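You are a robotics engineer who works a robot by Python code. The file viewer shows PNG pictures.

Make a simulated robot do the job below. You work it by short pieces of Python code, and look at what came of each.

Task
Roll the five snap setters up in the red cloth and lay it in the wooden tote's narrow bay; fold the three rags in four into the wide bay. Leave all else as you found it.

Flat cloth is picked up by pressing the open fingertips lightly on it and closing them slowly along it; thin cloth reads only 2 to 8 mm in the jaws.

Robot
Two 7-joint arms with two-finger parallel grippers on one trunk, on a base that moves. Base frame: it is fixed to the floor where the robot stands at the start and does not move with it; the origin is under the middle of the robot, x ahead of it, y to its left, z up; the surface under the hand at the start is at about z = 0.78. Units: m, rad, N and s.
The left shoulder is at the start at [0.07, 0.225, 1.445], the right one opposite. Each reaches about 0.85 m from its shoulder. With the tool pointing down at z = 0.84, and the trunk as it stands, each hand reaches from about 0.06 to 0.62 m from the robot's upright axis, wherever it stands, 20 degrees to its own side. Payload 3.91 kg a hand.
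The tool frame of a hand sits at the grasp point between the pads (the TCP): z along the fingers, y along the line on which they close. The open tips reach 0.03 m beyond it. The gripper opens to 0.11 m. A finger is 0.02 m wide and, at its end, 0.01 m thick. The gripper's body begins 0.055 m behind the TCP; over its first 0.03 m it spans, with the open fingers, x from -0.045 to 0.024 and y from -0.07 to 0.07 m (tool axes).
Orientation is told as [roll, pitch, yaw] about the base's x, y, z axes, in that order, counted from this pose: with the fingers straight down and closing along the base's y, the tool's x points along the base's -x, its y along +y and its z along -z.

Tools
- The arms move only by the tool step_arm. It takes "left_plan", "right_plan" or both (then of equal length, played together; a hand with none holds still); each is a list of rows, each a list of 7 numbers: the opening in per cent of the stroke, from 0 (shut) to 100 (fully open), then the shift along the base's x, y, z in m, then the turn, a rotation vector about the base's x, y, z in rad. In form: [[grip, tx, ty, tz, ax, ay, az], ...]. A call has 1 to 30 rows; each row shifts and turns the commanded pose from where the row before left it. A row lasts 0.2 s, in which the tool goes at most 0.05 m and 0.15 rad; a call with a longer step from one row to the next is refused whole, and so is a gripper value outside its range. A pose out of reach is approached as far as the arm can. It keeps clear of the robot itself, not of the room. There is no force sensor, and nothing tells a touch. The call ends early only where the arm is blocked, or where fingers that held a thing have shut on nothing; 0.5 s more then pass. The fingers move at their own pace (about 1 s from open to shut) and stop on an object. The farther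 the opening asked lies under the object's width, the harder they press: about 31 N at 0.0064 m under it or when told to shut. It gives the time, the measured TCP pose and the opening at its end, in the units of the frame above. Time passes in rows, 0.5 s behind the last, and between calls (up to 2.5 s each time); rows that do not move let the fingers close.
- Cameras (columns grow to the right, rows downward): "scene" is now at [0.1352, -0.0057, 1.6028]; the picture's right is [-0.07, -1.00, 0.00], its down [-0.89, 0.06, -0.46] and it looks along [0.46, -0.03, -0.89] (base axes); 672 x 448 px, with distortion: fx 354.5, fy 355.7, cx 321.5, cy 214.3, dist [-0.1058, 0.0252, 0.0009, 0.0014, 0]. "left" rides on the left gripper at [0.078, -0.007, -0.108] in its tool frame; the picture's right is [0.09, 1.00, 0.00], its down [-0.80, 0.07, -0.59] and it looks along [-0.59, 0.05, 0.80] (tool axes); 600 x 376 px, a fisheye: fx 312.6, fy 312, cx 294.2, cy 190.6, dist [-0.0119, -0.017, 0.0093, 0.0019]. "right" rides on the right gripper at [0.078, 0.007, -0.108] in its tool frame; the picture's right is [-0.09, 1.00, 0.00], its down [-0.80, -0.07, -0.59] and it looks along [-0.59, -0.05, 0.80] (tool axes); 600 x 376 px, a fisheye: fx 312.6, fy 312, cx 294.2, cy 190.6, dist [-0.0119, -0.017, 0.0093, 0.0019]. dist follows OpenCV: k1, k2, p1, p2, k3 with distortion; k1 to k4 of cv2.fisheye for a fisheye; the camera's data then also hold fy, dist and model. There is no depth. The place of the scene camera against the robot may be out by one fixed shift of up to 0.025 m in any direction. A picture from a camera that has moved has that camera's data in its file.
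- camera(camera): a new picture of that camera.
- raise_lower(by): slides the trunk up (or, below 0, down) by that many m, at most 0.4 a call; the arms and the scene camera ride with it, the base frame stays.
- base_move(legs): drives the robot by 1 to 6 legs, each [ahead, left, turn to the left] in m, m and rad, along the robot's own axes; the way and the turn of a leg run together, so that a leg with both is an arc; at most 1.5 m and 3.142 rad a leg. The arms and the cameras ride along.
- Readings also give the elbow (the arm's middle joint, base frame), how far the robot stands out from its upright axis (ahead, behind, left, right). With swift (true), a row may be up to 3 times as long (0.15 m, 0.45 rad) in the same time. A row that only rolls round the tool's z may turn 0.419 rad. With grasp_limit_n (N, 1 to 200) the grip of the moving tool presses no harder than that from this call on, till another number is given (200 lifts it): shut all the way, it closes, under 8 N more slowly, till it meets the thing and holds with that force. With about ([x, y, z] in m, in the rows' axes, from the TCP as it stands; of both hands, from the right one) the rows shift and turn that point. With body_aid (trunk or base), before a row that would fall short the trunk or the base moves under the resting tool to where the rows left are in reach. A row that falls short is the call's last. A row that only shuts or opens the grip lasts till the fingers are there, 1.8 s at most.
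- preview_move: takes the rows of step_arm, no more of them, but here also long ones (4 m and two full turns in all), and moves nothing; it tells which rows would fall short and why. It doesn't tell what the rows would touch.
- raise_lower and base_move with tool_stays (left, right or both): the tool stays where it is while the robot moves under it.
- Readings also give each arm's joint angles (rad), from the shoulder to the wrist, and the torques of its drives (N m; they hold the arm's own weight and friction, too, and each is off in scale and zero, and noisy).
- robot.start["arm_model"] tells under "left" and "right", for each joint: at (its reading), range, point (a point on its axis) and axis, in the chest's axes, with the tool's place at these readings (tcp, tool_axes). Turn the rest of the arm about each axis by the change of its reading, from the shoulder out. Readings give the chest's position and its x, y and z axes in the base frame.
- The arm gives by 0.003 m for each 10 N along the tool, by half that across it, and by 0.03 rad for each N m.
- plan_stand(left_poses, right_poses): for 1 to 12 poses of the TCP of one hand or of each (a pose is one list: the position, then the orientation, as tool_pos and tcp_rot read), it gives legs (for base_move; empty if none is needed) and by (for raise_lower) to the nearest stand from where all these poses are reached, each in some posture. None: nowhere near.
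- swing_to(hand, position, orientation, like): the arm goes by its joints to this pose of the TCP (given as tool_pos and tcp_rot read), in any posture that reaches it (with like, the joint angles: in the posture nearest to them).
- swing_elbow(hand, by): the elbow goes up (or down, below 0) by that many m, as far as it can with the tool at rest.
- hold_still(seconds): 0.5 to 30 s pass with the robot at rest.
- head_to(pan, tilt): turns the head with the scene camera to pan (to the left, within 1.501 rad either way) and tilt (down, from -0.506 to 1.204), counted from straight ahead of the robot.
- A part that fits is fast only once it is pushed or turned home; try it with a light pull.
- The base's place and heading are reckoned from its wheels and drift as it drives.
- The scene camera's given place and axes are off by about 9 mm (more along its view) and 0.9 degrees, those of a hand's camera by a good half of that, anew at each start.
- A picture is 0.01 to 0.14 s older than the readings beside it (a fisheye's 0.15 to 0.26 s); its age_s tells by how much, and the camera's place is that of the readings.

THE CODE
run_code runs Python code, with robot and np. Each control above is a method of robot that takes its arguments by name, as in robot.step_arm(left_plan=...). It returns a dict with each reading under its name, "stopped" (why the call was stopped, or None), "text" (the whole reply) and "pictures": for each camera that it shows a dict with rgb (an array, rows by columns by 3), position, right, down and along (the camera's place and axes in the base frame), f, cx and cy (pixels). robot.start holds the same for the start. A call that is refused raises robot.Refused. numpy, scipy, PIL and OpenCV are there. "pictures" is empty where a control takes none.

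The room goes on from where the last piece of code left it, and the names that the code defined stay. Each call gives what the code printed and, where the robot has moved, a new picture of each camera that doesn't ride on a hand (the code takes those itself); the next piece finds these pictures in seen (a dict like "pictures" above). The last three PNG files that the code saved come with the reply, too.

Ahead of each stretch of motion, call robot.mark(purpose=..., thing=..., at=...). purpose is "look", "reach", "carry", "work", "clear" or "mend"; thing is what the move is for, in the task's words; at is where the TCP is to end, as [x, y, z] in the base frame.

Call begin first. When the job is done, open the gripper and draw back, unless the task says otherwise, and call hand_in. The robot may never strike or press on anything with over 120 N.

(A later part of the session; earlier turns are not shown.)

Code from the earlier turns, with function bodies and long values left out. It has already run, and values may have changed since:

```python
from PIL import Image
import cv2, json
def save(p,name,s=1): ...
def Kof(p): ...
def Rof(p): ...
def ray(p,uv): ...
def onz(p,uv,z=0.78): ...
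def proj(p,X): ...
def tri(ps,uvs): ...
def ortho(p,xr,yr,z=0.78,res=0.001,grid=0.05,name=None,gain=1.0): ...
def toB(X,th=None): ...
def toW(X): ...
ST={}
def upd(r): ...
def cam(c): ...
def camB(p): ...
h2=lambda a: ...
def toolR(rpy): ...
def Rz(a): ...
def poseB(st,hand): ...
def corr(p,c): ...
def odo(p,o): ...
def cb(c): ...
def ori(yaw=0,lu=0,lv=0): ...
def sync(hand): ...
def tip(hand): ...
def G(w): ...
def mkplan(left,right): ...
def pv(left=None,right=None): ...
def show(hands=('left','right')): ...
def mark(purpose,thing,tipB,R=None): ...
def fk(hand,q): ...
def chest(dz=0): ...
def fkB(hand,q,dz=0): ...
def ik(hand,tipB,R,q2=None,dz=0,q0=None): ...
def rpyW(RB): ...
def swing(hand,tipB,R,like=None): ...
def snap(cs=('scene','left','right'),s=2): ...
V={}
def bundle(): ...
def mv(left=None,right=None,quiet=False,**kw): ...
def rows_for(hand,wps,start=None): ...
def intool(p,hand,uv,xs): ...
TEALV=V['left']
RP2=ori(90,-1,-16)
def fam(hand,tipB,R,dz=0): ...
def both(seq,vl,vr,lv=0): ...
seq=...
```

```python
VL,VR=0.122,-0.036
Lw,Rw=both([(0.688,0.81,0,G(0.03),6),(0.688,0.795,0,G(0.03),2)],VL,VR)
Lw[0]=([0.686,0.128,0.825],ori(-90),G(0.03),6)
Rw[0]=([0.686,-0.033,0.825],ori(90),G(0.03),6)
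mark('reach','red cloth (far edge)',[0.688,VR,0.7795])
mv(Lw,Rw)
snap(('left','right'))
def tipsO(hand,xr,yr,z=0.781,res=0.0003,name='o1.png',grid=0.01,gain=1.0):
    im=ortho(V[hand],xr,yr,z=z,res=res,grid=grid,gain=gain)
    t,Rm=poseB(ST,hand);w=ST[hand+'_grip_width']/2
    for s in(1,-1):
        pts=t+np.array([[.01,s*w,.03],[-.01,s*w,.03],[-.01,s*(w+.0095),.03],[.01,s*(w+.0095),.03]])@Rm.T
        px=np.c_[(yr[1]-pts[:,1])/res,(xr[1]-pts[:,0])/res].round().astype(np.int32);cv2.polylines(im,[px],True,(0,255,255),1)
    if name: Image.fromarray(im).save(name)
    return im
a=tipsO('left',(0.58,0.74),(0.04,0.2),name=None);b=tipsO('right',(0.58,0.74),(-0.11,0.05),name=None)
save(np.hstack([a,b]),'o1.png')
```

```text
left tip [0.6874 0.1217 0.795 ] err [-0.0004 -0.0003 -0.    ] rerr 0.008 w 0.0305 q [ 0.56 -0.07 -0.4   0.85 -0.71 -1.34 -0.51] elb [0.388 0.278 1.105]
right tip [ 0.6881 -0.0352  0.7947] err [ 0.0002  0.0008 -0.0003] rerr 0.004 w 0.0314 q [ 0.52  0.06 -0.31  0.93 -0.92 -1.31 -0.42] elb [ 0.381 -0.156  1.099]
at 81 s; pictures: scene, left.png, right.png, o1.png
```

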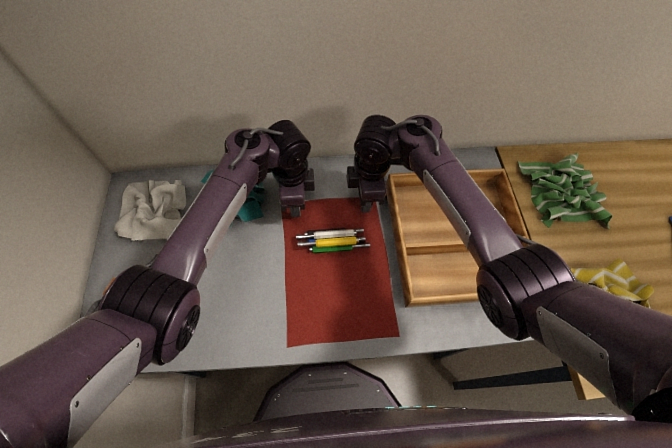

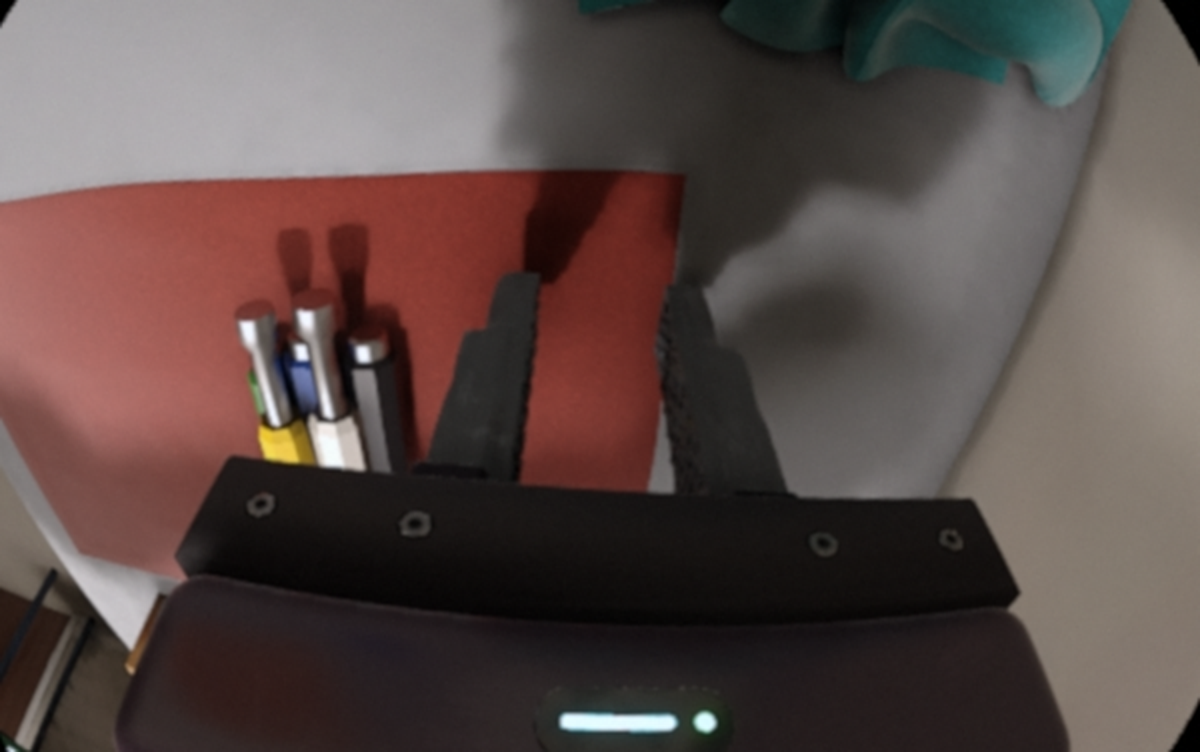

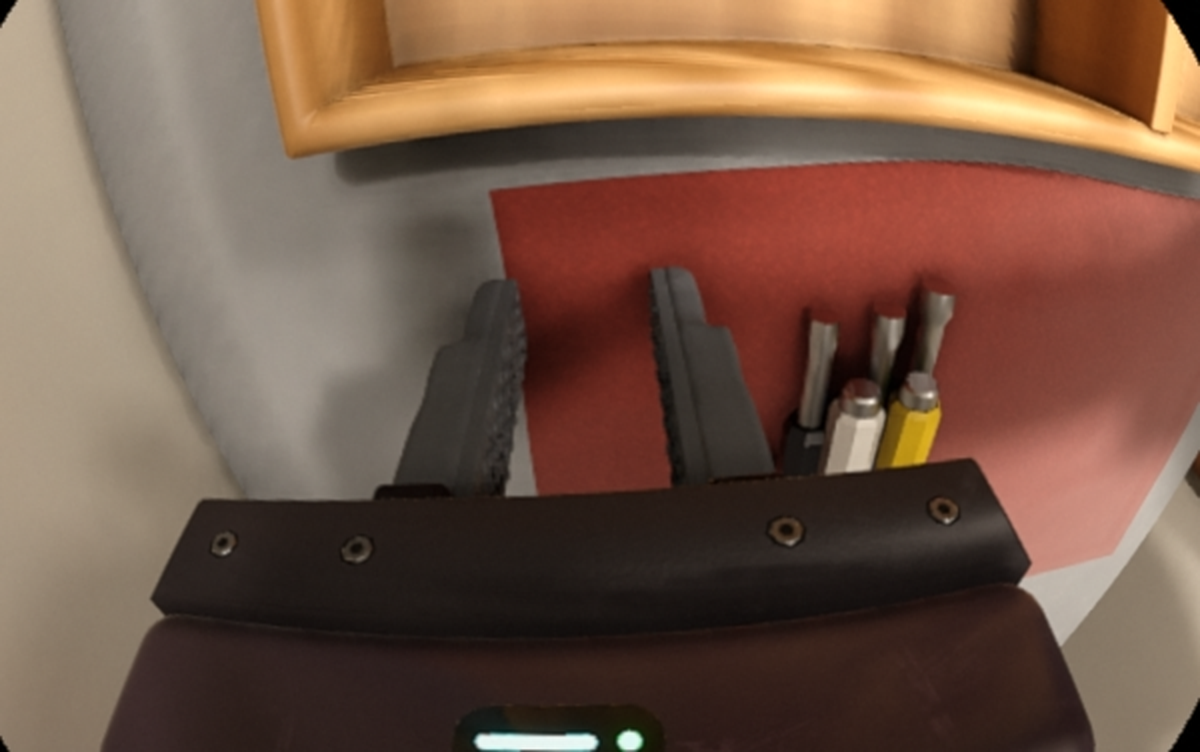

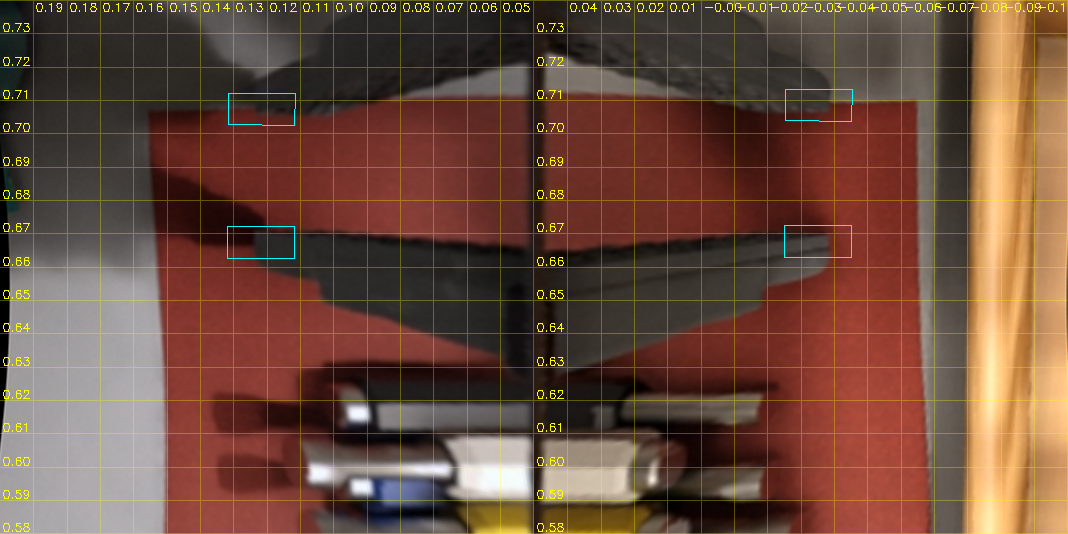

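```python
Lw,Rw=both([(0.688,0.7795,0,G(0.030),3)],VL,VR)
mv(Lw,Rw,grasp_limit_n=200)
seq=[(0.6875,0.7795,0,G(0.026),1),(0.6865,0.7795,0,G(0.022),1),(0.6845,0.7795,0,G(0.018),1),(0.6825,0.7795,0,G(0.014),1),(0.6805,0.7795,0,G(0.010),1),(0.6785,0.7795,0,G(0.005),1),(0.6765,0.7795,0,0,1),(0.675,0.7795,0,0,1)]
Lw,Rw=both(seq,VL,VR)
mv(Lw,Rw)
snap(('left','right'))
```

```text
left tip [0.6873 0.1215 0.7807] err [-0.0005 -0.0005  0.0012] rerr 0.006 w 0.0295 q [ 0.57 -0.07 -0.44  0.78 -0.66 -1.28 -0.52] elb [0.392 0.277 1.108]
right tip [ 0.6886 -0.0347  0.7811] err [0.0005 0.0013 0.0016] rerr 0.004 w 0.0286 q [ 0.54  0.07 -0.36  0.88 -0.86 -1.26 -0.45] elb [ 0.384 -0.158  1.101]
left tip [0.6737 0.1207 0.7806] err [-0.0011 -0.0013  0.0011] rerr 0.007 w 0.0017 q [ 0.52 -0.06 -0.44  0.87 -0.69 -1.31 -0.49] elb [0.379 0.281 1.099]
right tip [ 0.6756 -0.0345  0.7811] err [0.0006 0.0015 0.0016] rerr 0.004 w 0.007 q [ 0.49  0.08 -0.35  0.95 -0.9  -1.28 -0.42] elb [ 0.372 -0.16   1.093]
at 85 s; pictures: scene, left.png, right.png
```

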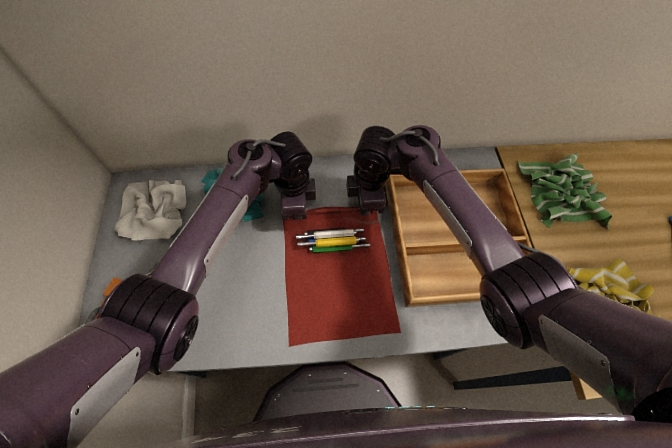

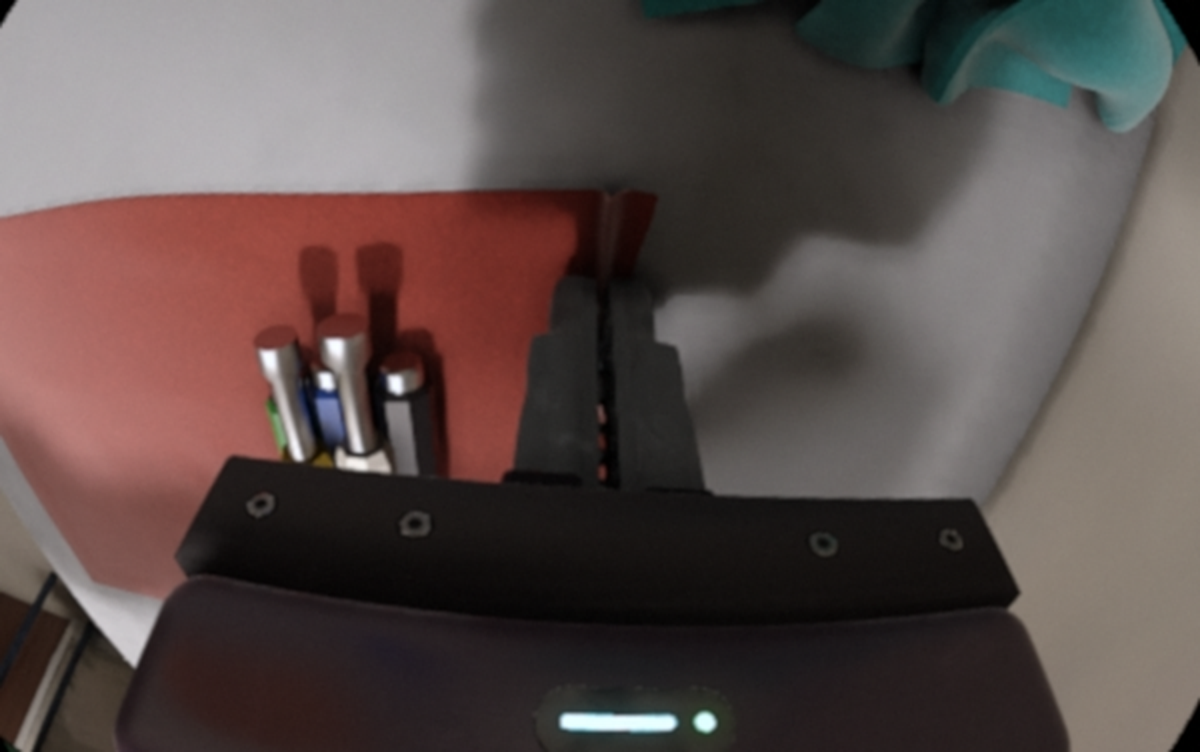

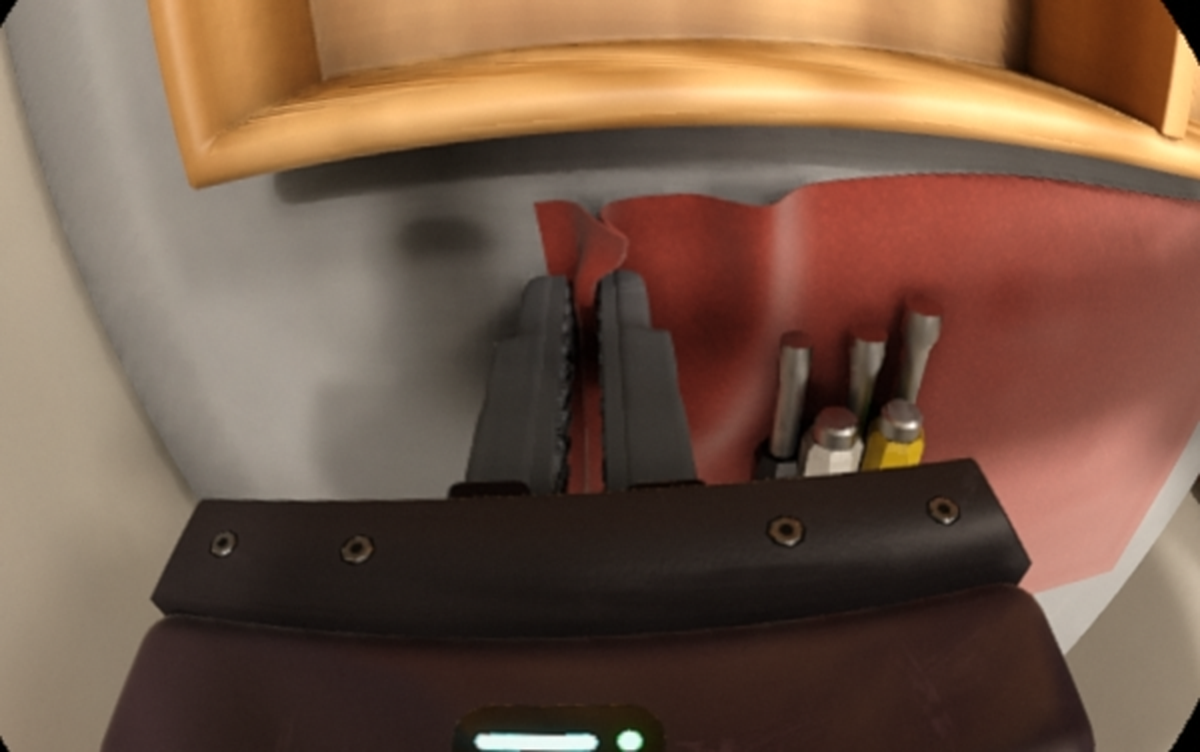

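```python
seq=[(0.666,0.806,-8,0,3),(0.649,0.824,-18,0,2),(0.629,0.829,-28,0,2)]
Lw,Rw=both(seq,VL,VR)
mark('work','red cloth (flap over the snap setters)',[0.60,VR,0.819],ori(90,-45))
mv(Lw,Rw)
snap(('left','right'))
```

```text
left tip [0.627  0.1218 0.8288] err [-0.0018 -0.0002 -0.0001] rerr 0.006 w 0.0017 q [ 0.36  0.42 -1.05  1.63 -0.26 -1.18 -0.24] elb [0.323 0.413 1.091]
right tip [ 0.6292 -0.035   0.8297] err [0.0003 0.0011 0.0007] rerr 0.008 w 0.007 q [ 0.24  0.57 -0.87  1.72 -0.34 -1.1  -0.27] elb [ 0.29  -0.294  1.1  ]
at 88 s; pictures: scene, left.png, right.png
```

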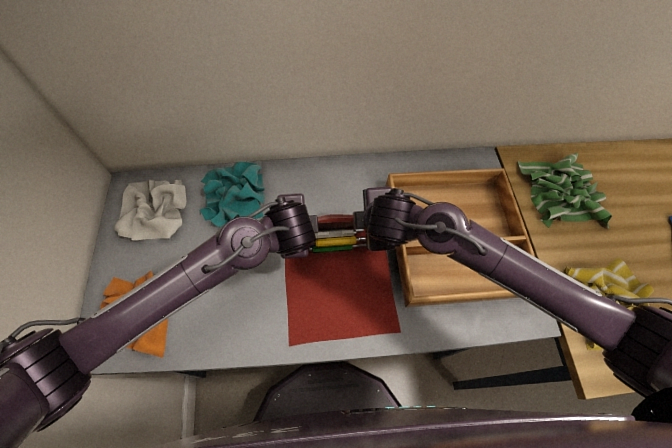

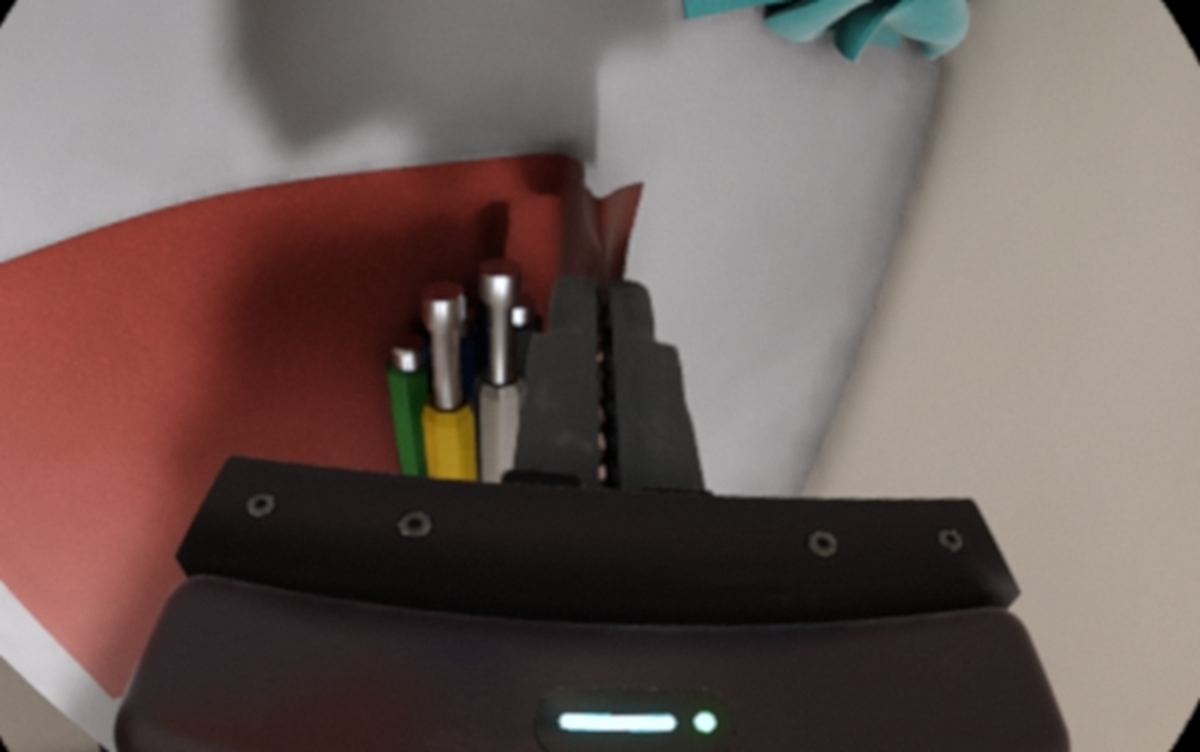

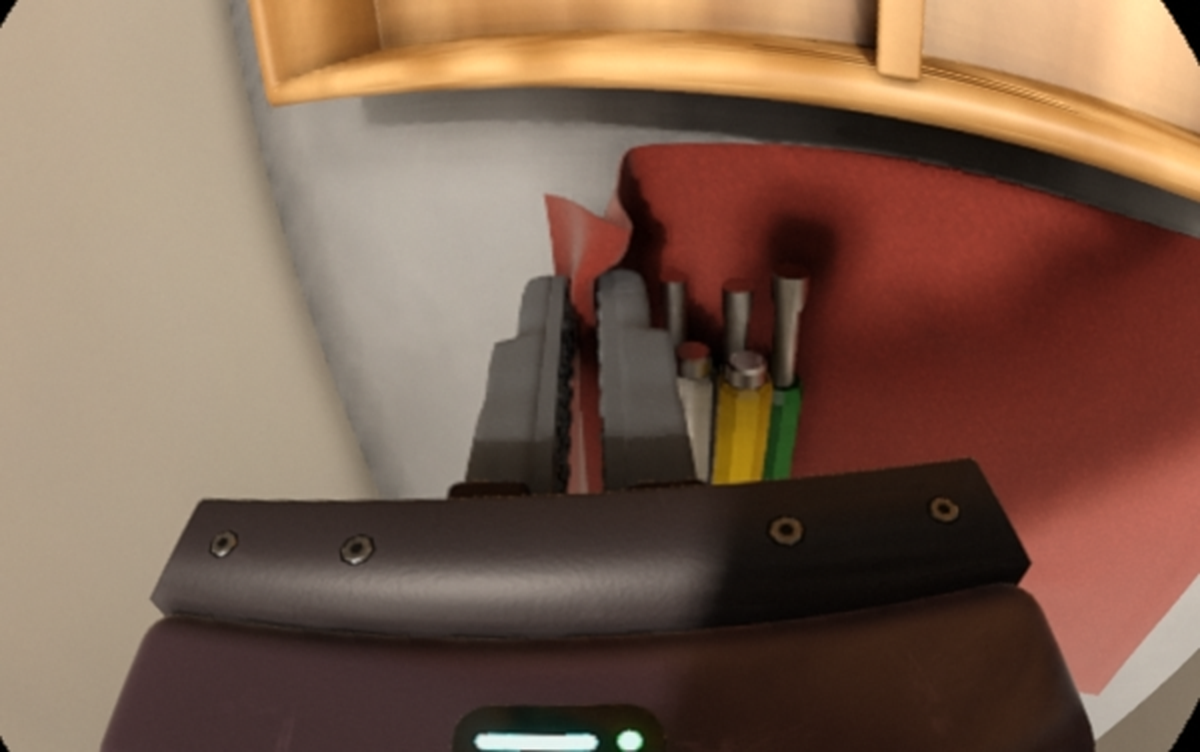

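```python
seq=[(0.610,0.826,-39,0,2),(0.597,0.8195,-50,0,3)]
Lw,Rw=both(seq,VL,VR);pv(Lw,Rw)
mv(Lw,Rw)
snap(('left','right'))
```

```text
PREVIEW 5 rows: every row is in reach
left tip [0.5955 0.1224 0.8195] err [-0.0013  0.0004  0.0001] rerr 0.007 w 0.0017 q [ 0.78  0.43 -2.05  1.61  0.75 -1.15 -0.26] elb [0.404 0.415 1.143]
right tip [ 0.5972 -0.0346  0.8201] err [0.0002 0.0014 0.0006] rerr 0.002 w 0.002 q [ 0.45  0.67 -1.66  1.7   0.83 -0.89 -0.61] elb [ 0.321 -0.315  1.126]
at 89 s; pictures: scene, left.png, right.png
```

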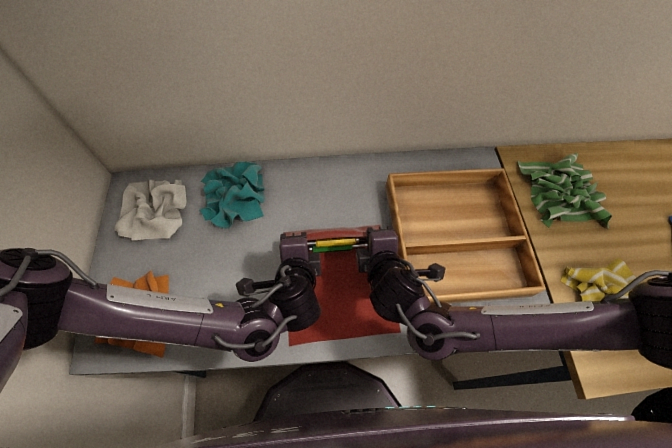

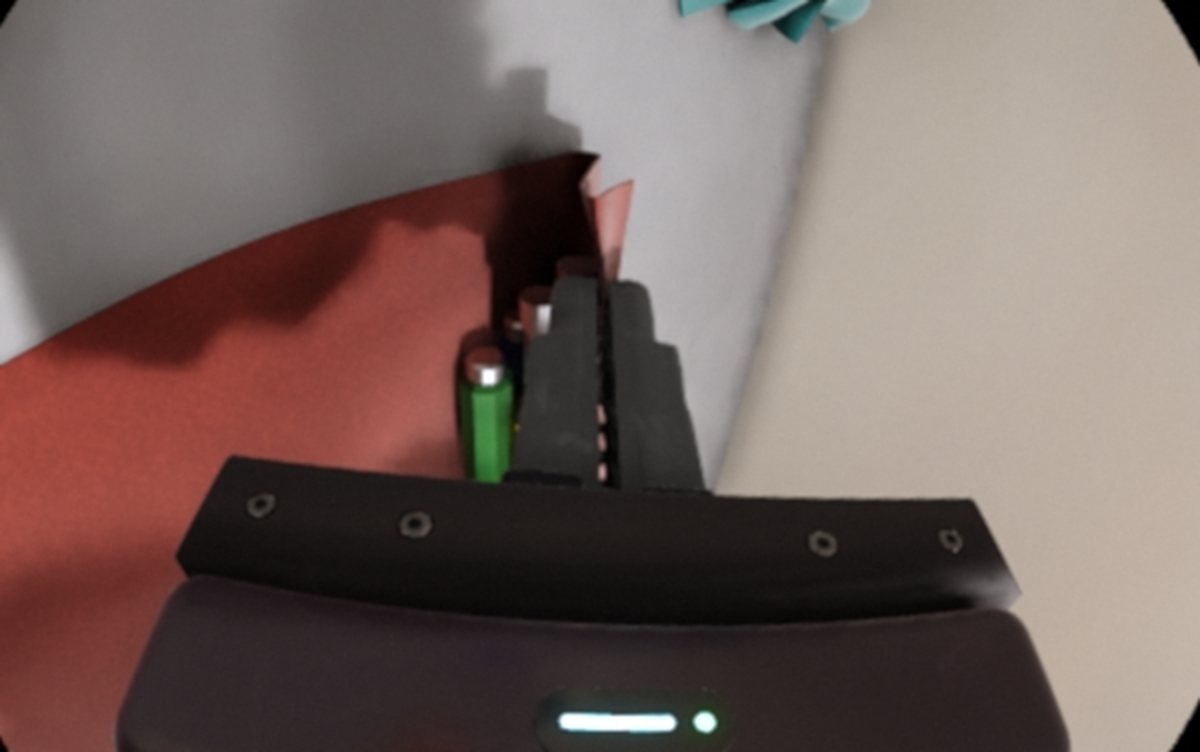

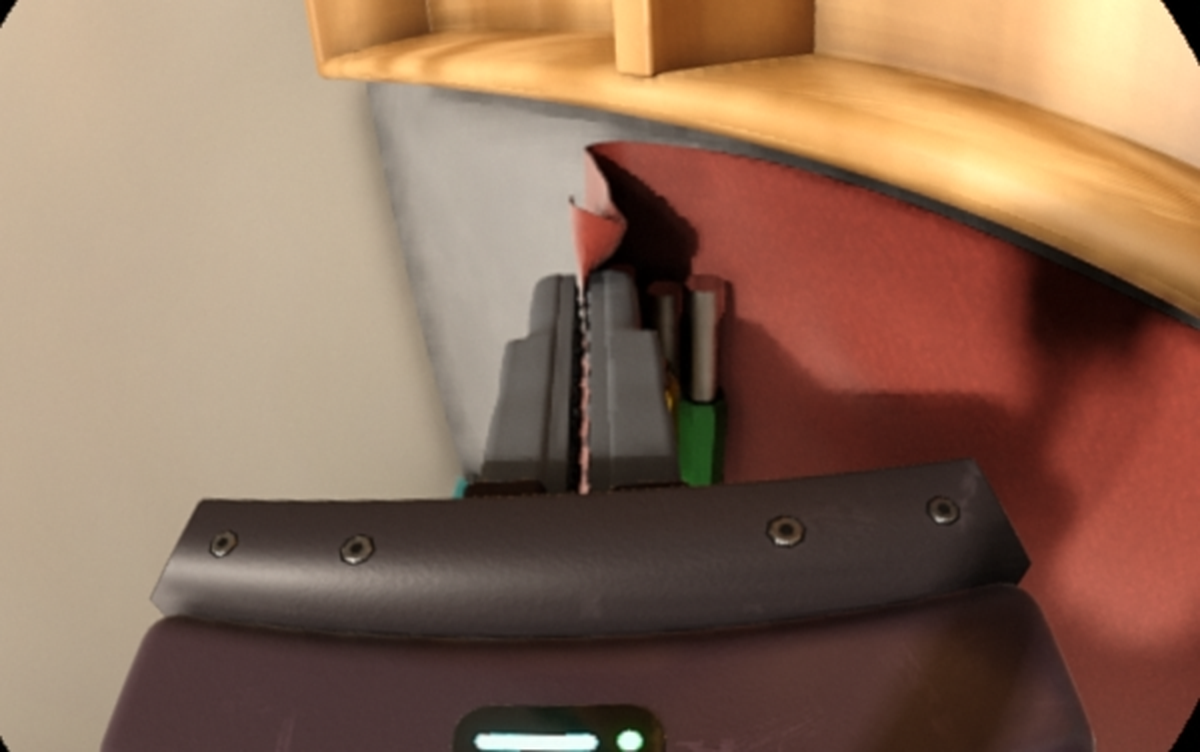

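```python
V['scene']=cb('scene')
save(np.clip(V['scene']['rgb'][205:285,270:410]*1.5,0,255).astype(np.uint8),'c1.png',8)
print('bight L',onz(V['left'],h2([(598,155)]),0.784),'bight R',onz(V['right'],h2([(587,149)]),0.785))
print(proj(V['scene'],[[0.597,0.04,0.8195],[0.625,0.04,0.79],[0.608,0.04,0.812],[0.5928,0.04,0.811],[0.585,0.04,0.797]])*8-np.array([270*8,205*8]))
save(V['right']['rgb'][50:220,240:400],'c2.png',5)
```

```text
bight L [[0.6329 0.1488 0.784 ]] bight R [[ 0.634  -0.0629  0.785 ]]
[[522.9124 251.09  ]
 [509.1876 202.1405]
 [517.8671 224.8372]
 [523.3359 278.9132]
 [524.3403 326.8817]]
at 89 s; pictures: c1.png, c2.png
```

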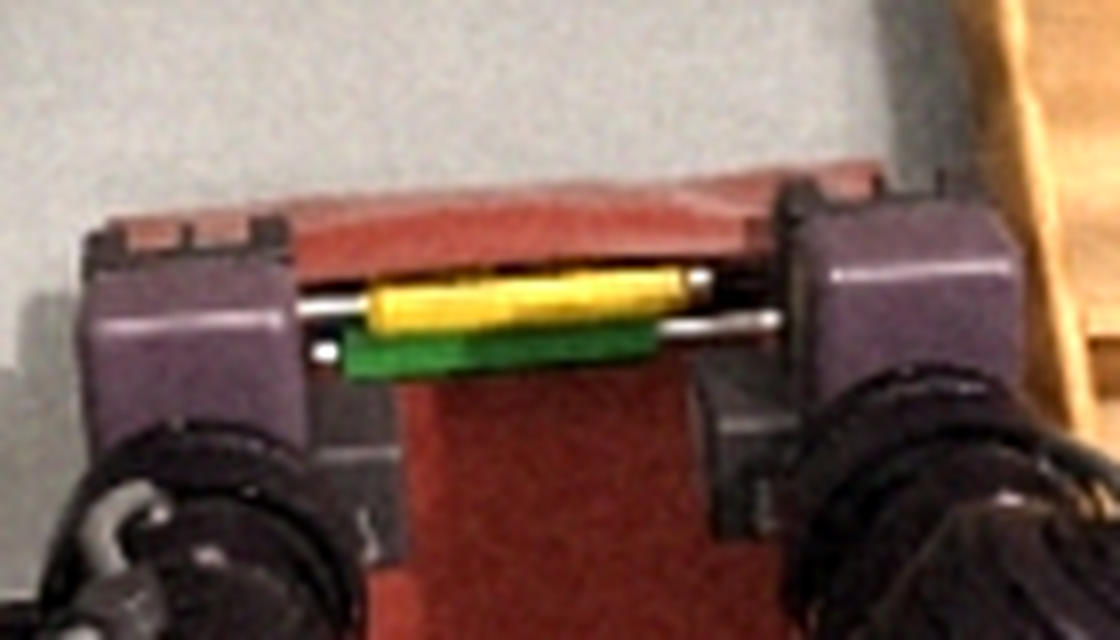

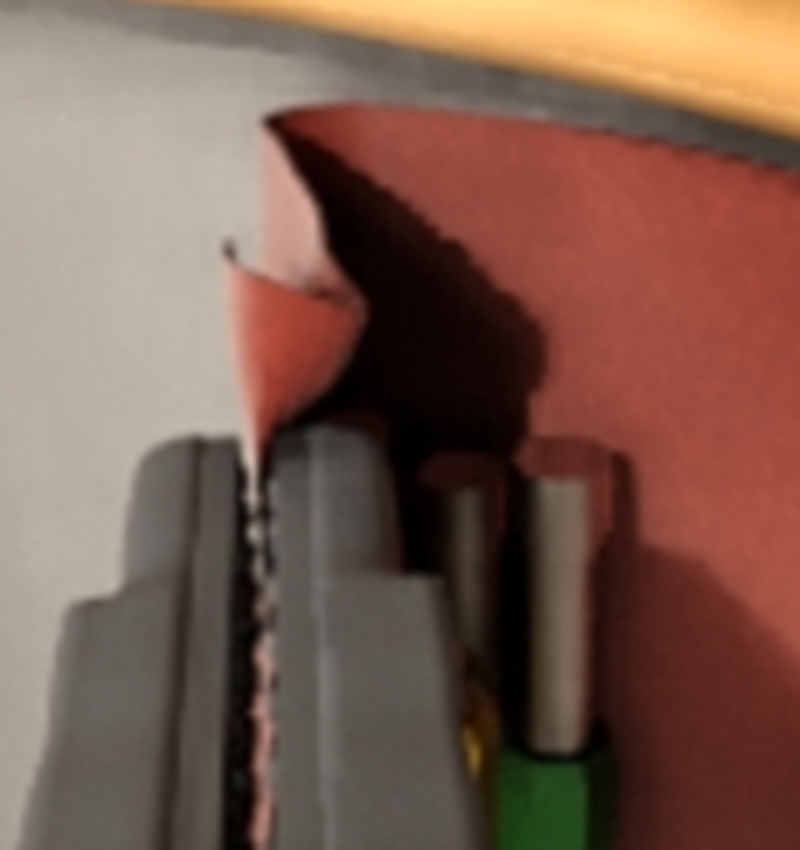

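```python
seq=[(0.594,0.8195,-50,0,1),(0.595,0.821,-50,G(0.014),1),(0.596,0.823,-50,G(0.014),2),(0.575,0.828,-50,G(0.014),3),(0.54,0.845,-40,G(0.03),3)]
Lw,Rw=both(seq,VL,VR);pv(Lw,Rw)
mark('clear','red cloth',[0.54,VR,0.845],ori(90,-40))
mv(Lw,Rw)
snap(('left','right'))
V['scene']=cb('scene')
save(np.clip(V['scene']['rgb'][205:285,270:410]*1.5,0,255).astype(np.uint8),'c1.png',8)
```

```text
PREVIEW 10 rows: every row is in reach
left tip [0.5392 0.1221 0.8451] err [-0.0007  0.0002  0.0001] rerr 0.007 w 0.0305 q [ 0.7   0.55 -1.91  1.86  0.63 -1.27 -0.32] elb [0.38  0.447 1.142]
right tip [ 0.5398 -0.0349  0.8456] err [-0.0001  0.0011  0.0006] rerr 0.007 w 0.03 q [ 0.42  0.79 -1.63  1.96  0.72 -1.08 -0.61] elb [ 0.306 -0.342  1.142]
at 92 s; pictures: scene, left.png, right.png, c1.png
```

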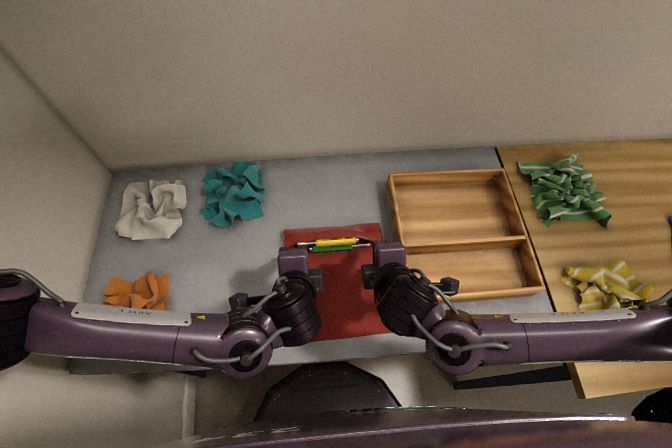

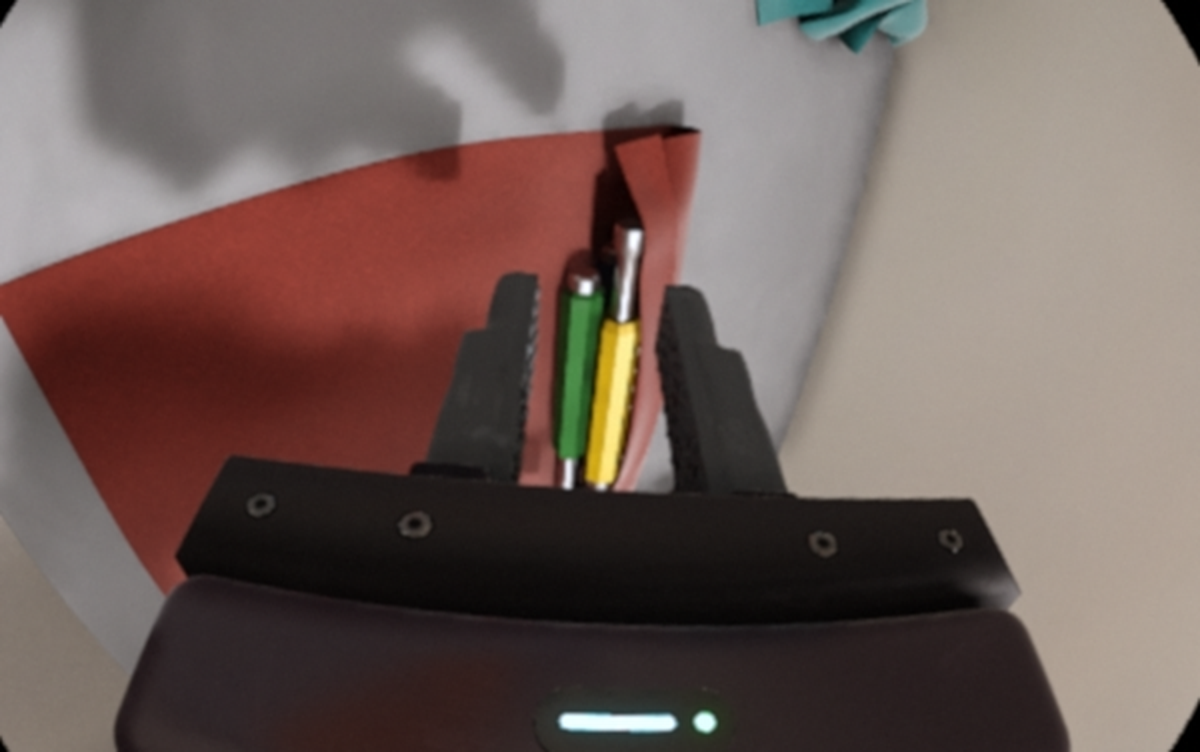

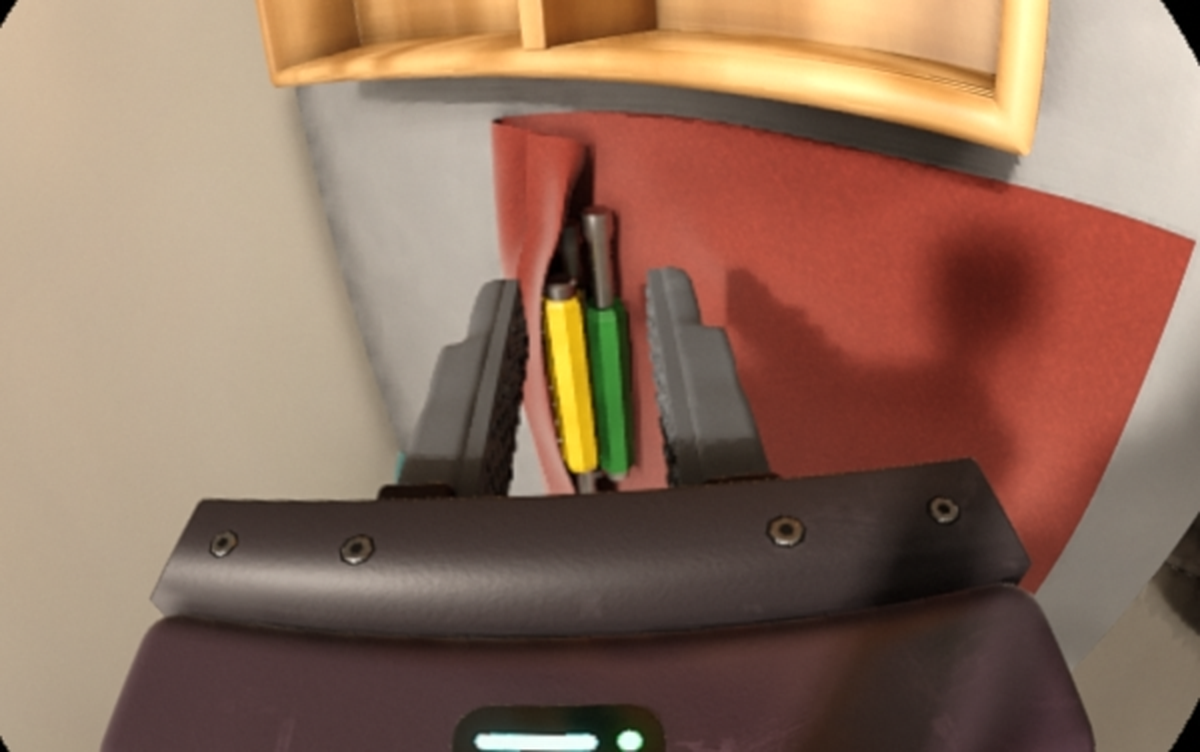

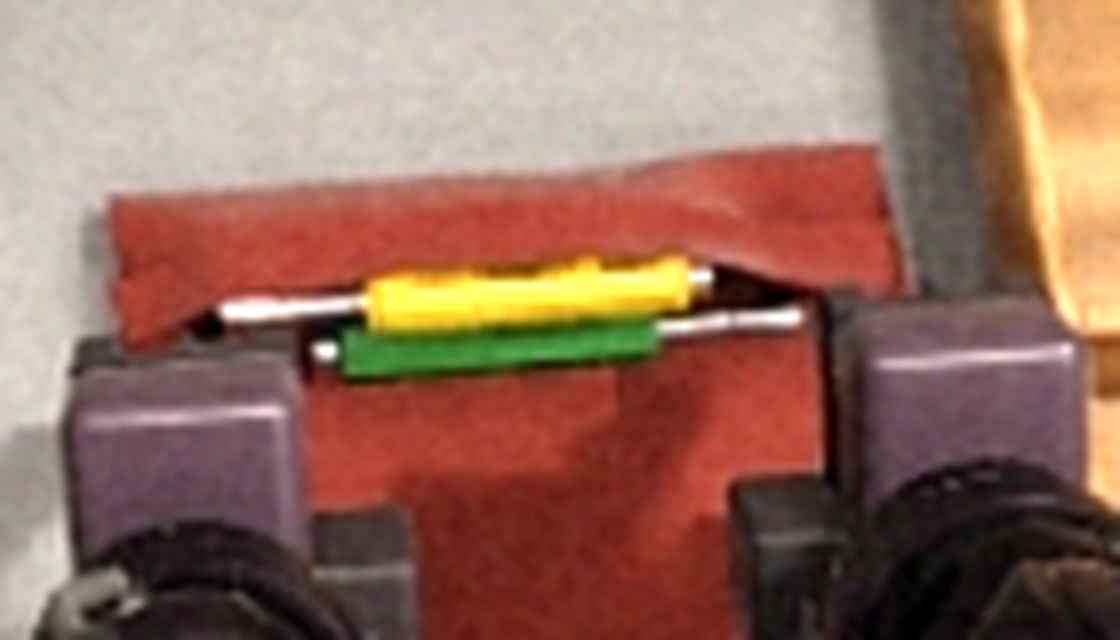

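```python
def avg(c,n=6):
    ps=[cb(c) for i in range(n)];p=dict(ps[0]);p['rgb']=np.mean([q['rgb'].astype(float) for q in ps],0).round().astype(np.uint8);return p
for c in('left','right','scene'): V[c]=avg(c)
def crop(p,u0,u1,v0,v1,s,name,gain=1.0):
    im=np.clip(p['rgb'][v0:v1,u0:u1]*gain,0,255).astype(np.uint8);im=cv2.resize(im,None,fx=s,fy=s,interpolation=cv2.INTER_CUBIC)
    for u in range((u0//10+1)*10,u1,10): cv2.putText(im,str(u),(int((u-u0+.5)*s)-10,12),0,0.35,(255,255,0),1) if s*10>=30 or u%20==0 else 0;cv2.line(im,(int((u-u0+.5)*s),14),(int((u-u0+.5)*s),20),(255,255,0),1)
    for v in range((v0//10+1)*10,v1,10): cv2.putText(im,str(v),(8,int((v-v0+.5)*s)+4),0,0.35,(255,255,0),1);cv2.line(im,(0,int((v-v0+.5)*s)),(6,int((v-v0+.5)*s)),(255,255,0),1)
    if name: Image.fromarray(im).save(name)
    return im
crop(V['left'],260,380,45,255,5,'c1.png',1.3);crop(V['right'],220,340,45,255,5,'c2.png',1.1);crop(V['scene'],270,400,210,265,10,'c3.png',1.6);
```

```text
at 92 s; pictures: c1.png, c2.png, c3.png
```

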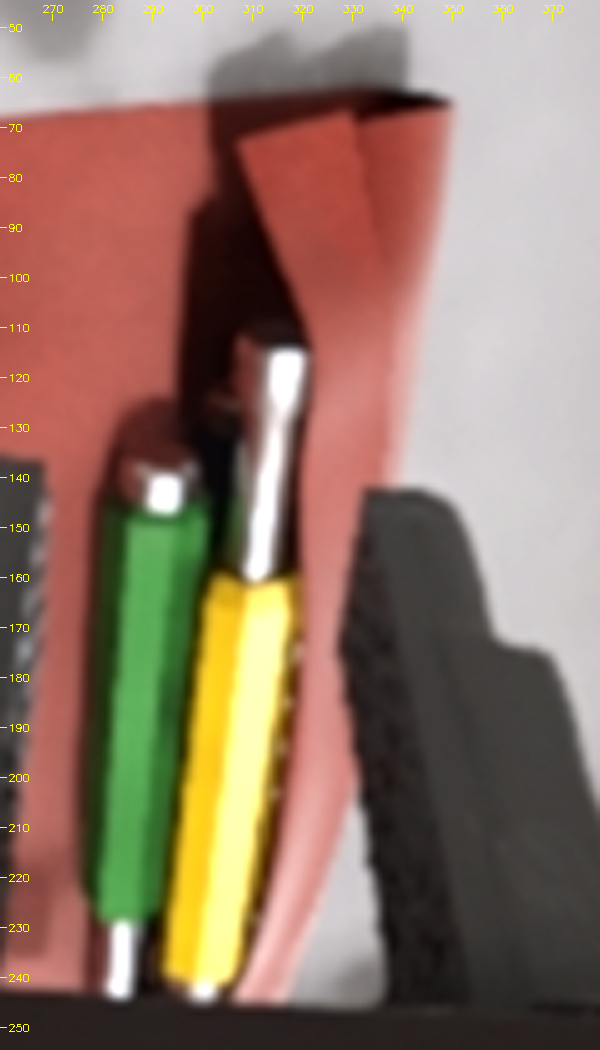

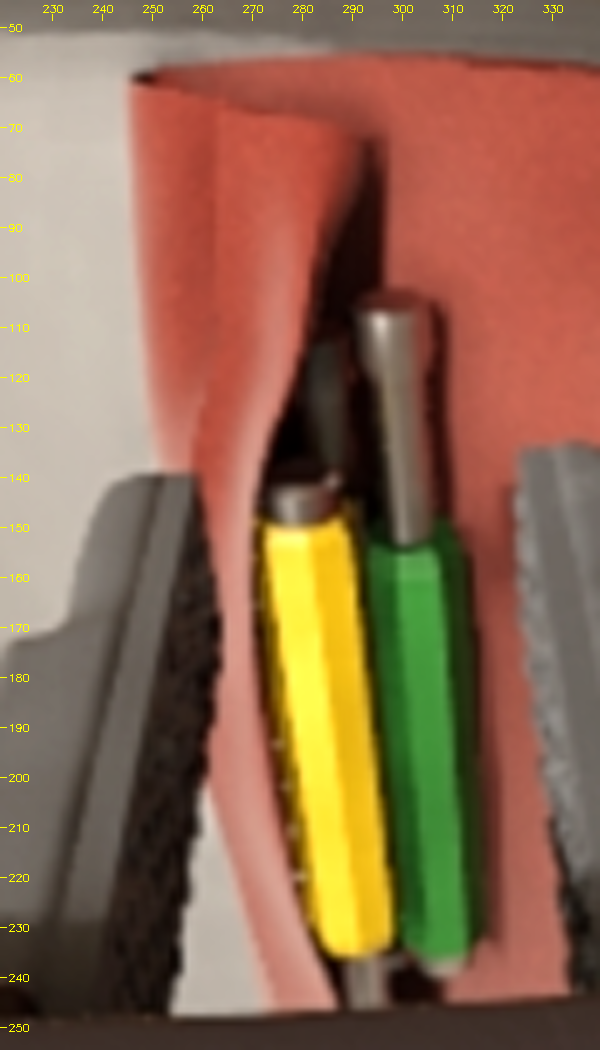

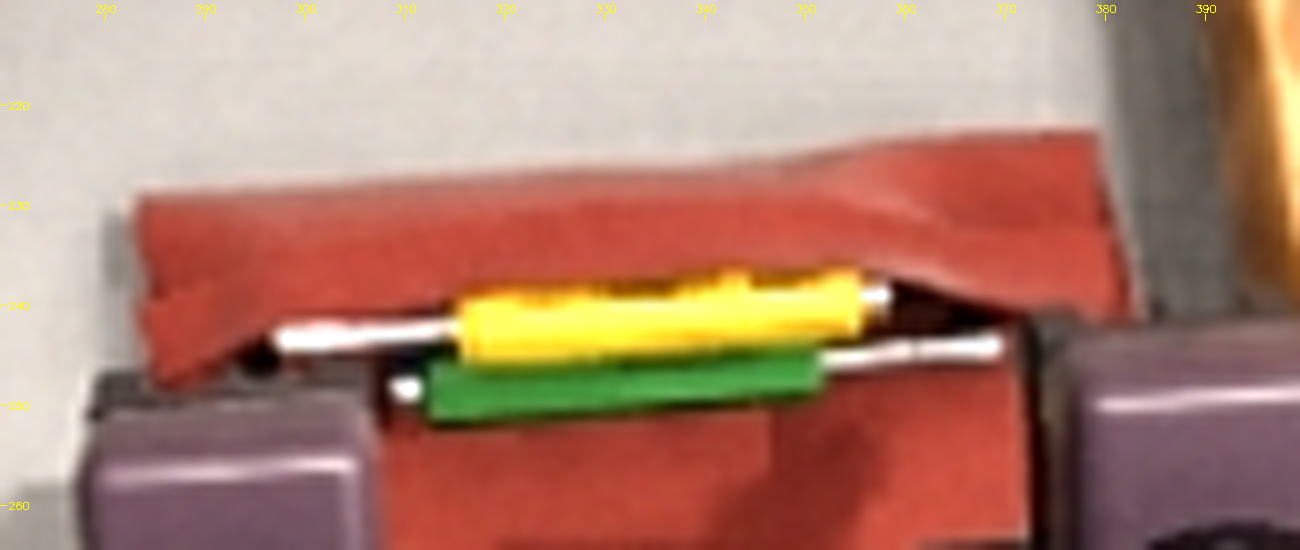

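```python
print(onz(V['right'],h2([(1194,240)]),0.781),onz(V['left'],h2([(0,290)]),0.781))
seq=[(0.46,0.83,-15,G(0.03),4),(0.41,0.80,0,G(0.03),3),(0.41,0.7795,0,G(0.03),1),(0.423,0.7795,0,0,1),(0.445,0.85,0,0,3),(0.50,0.905,0,0,2),(0.57,0.925,0,0,2),(0.64,0.90,0,0,2),(0.68,0.85,3,0,2),(0.69,0.79,5,0,2),(0.69,0.82,5,0,1)]
Lw,Rw=both(seq,VL,VR);pv(Lw,Rw);
```

```text
[[ 0.3953 -0.072   0.781 ]] [[0.3922 0.1476 0.781 ]]
PREVIEW 23 rows: every row is in reach
at 92 s; pictures: scene
```

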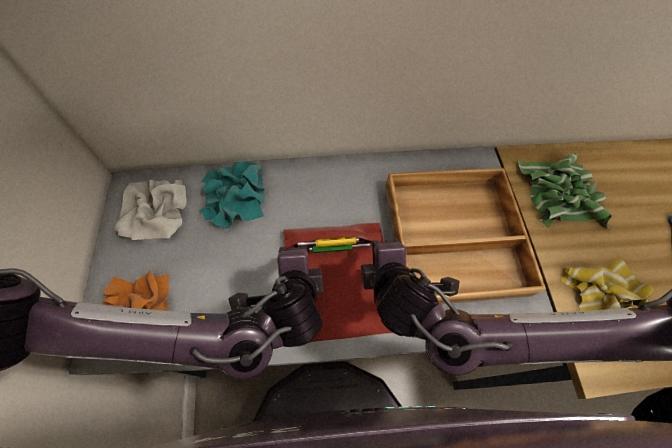

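```python
VL,VR=0.118,-0.04
Lw,Rw=both([(0.46,0.83,-15,G(0.03),4),(0.413,0.797,0,G(0.03),4)],VL,VR)
mark('reach','red cloth (near edge)',[0.413,VR,0.7795])
mv(Lw,Rw)
snap(('left','right'))
a=tipsO('left',(0.35,0.47),(0.04,0.2),name=None);b=tipsO('right',(0.35,0.47),(-0.11,0.05),name=None)
save(np.hstack([a,b]),'o1.png')
```

```text
left tip [0.4112 0.1183 0.7974] err [-0.0016  0.0004  0.0004] rerr 0.008 w 0.0305 q [-0.27  0.24 -0.7   1.86 -0.13 -1.51 -0.71] elb [0.151 0.364 1.061]
right tip [ 0.4127 -0.0388  0.798 ] err [-0.0002  0.0012  0.001 ] rerr 0.005 w 0.03 q [-0.42  0.23 -0.32  1.95 -0.68 -1.46 -0.51] elb [ 0.113 -0.207  1.073]
at 94 s; pictures: scene, left.png, right.png, o1.png
```

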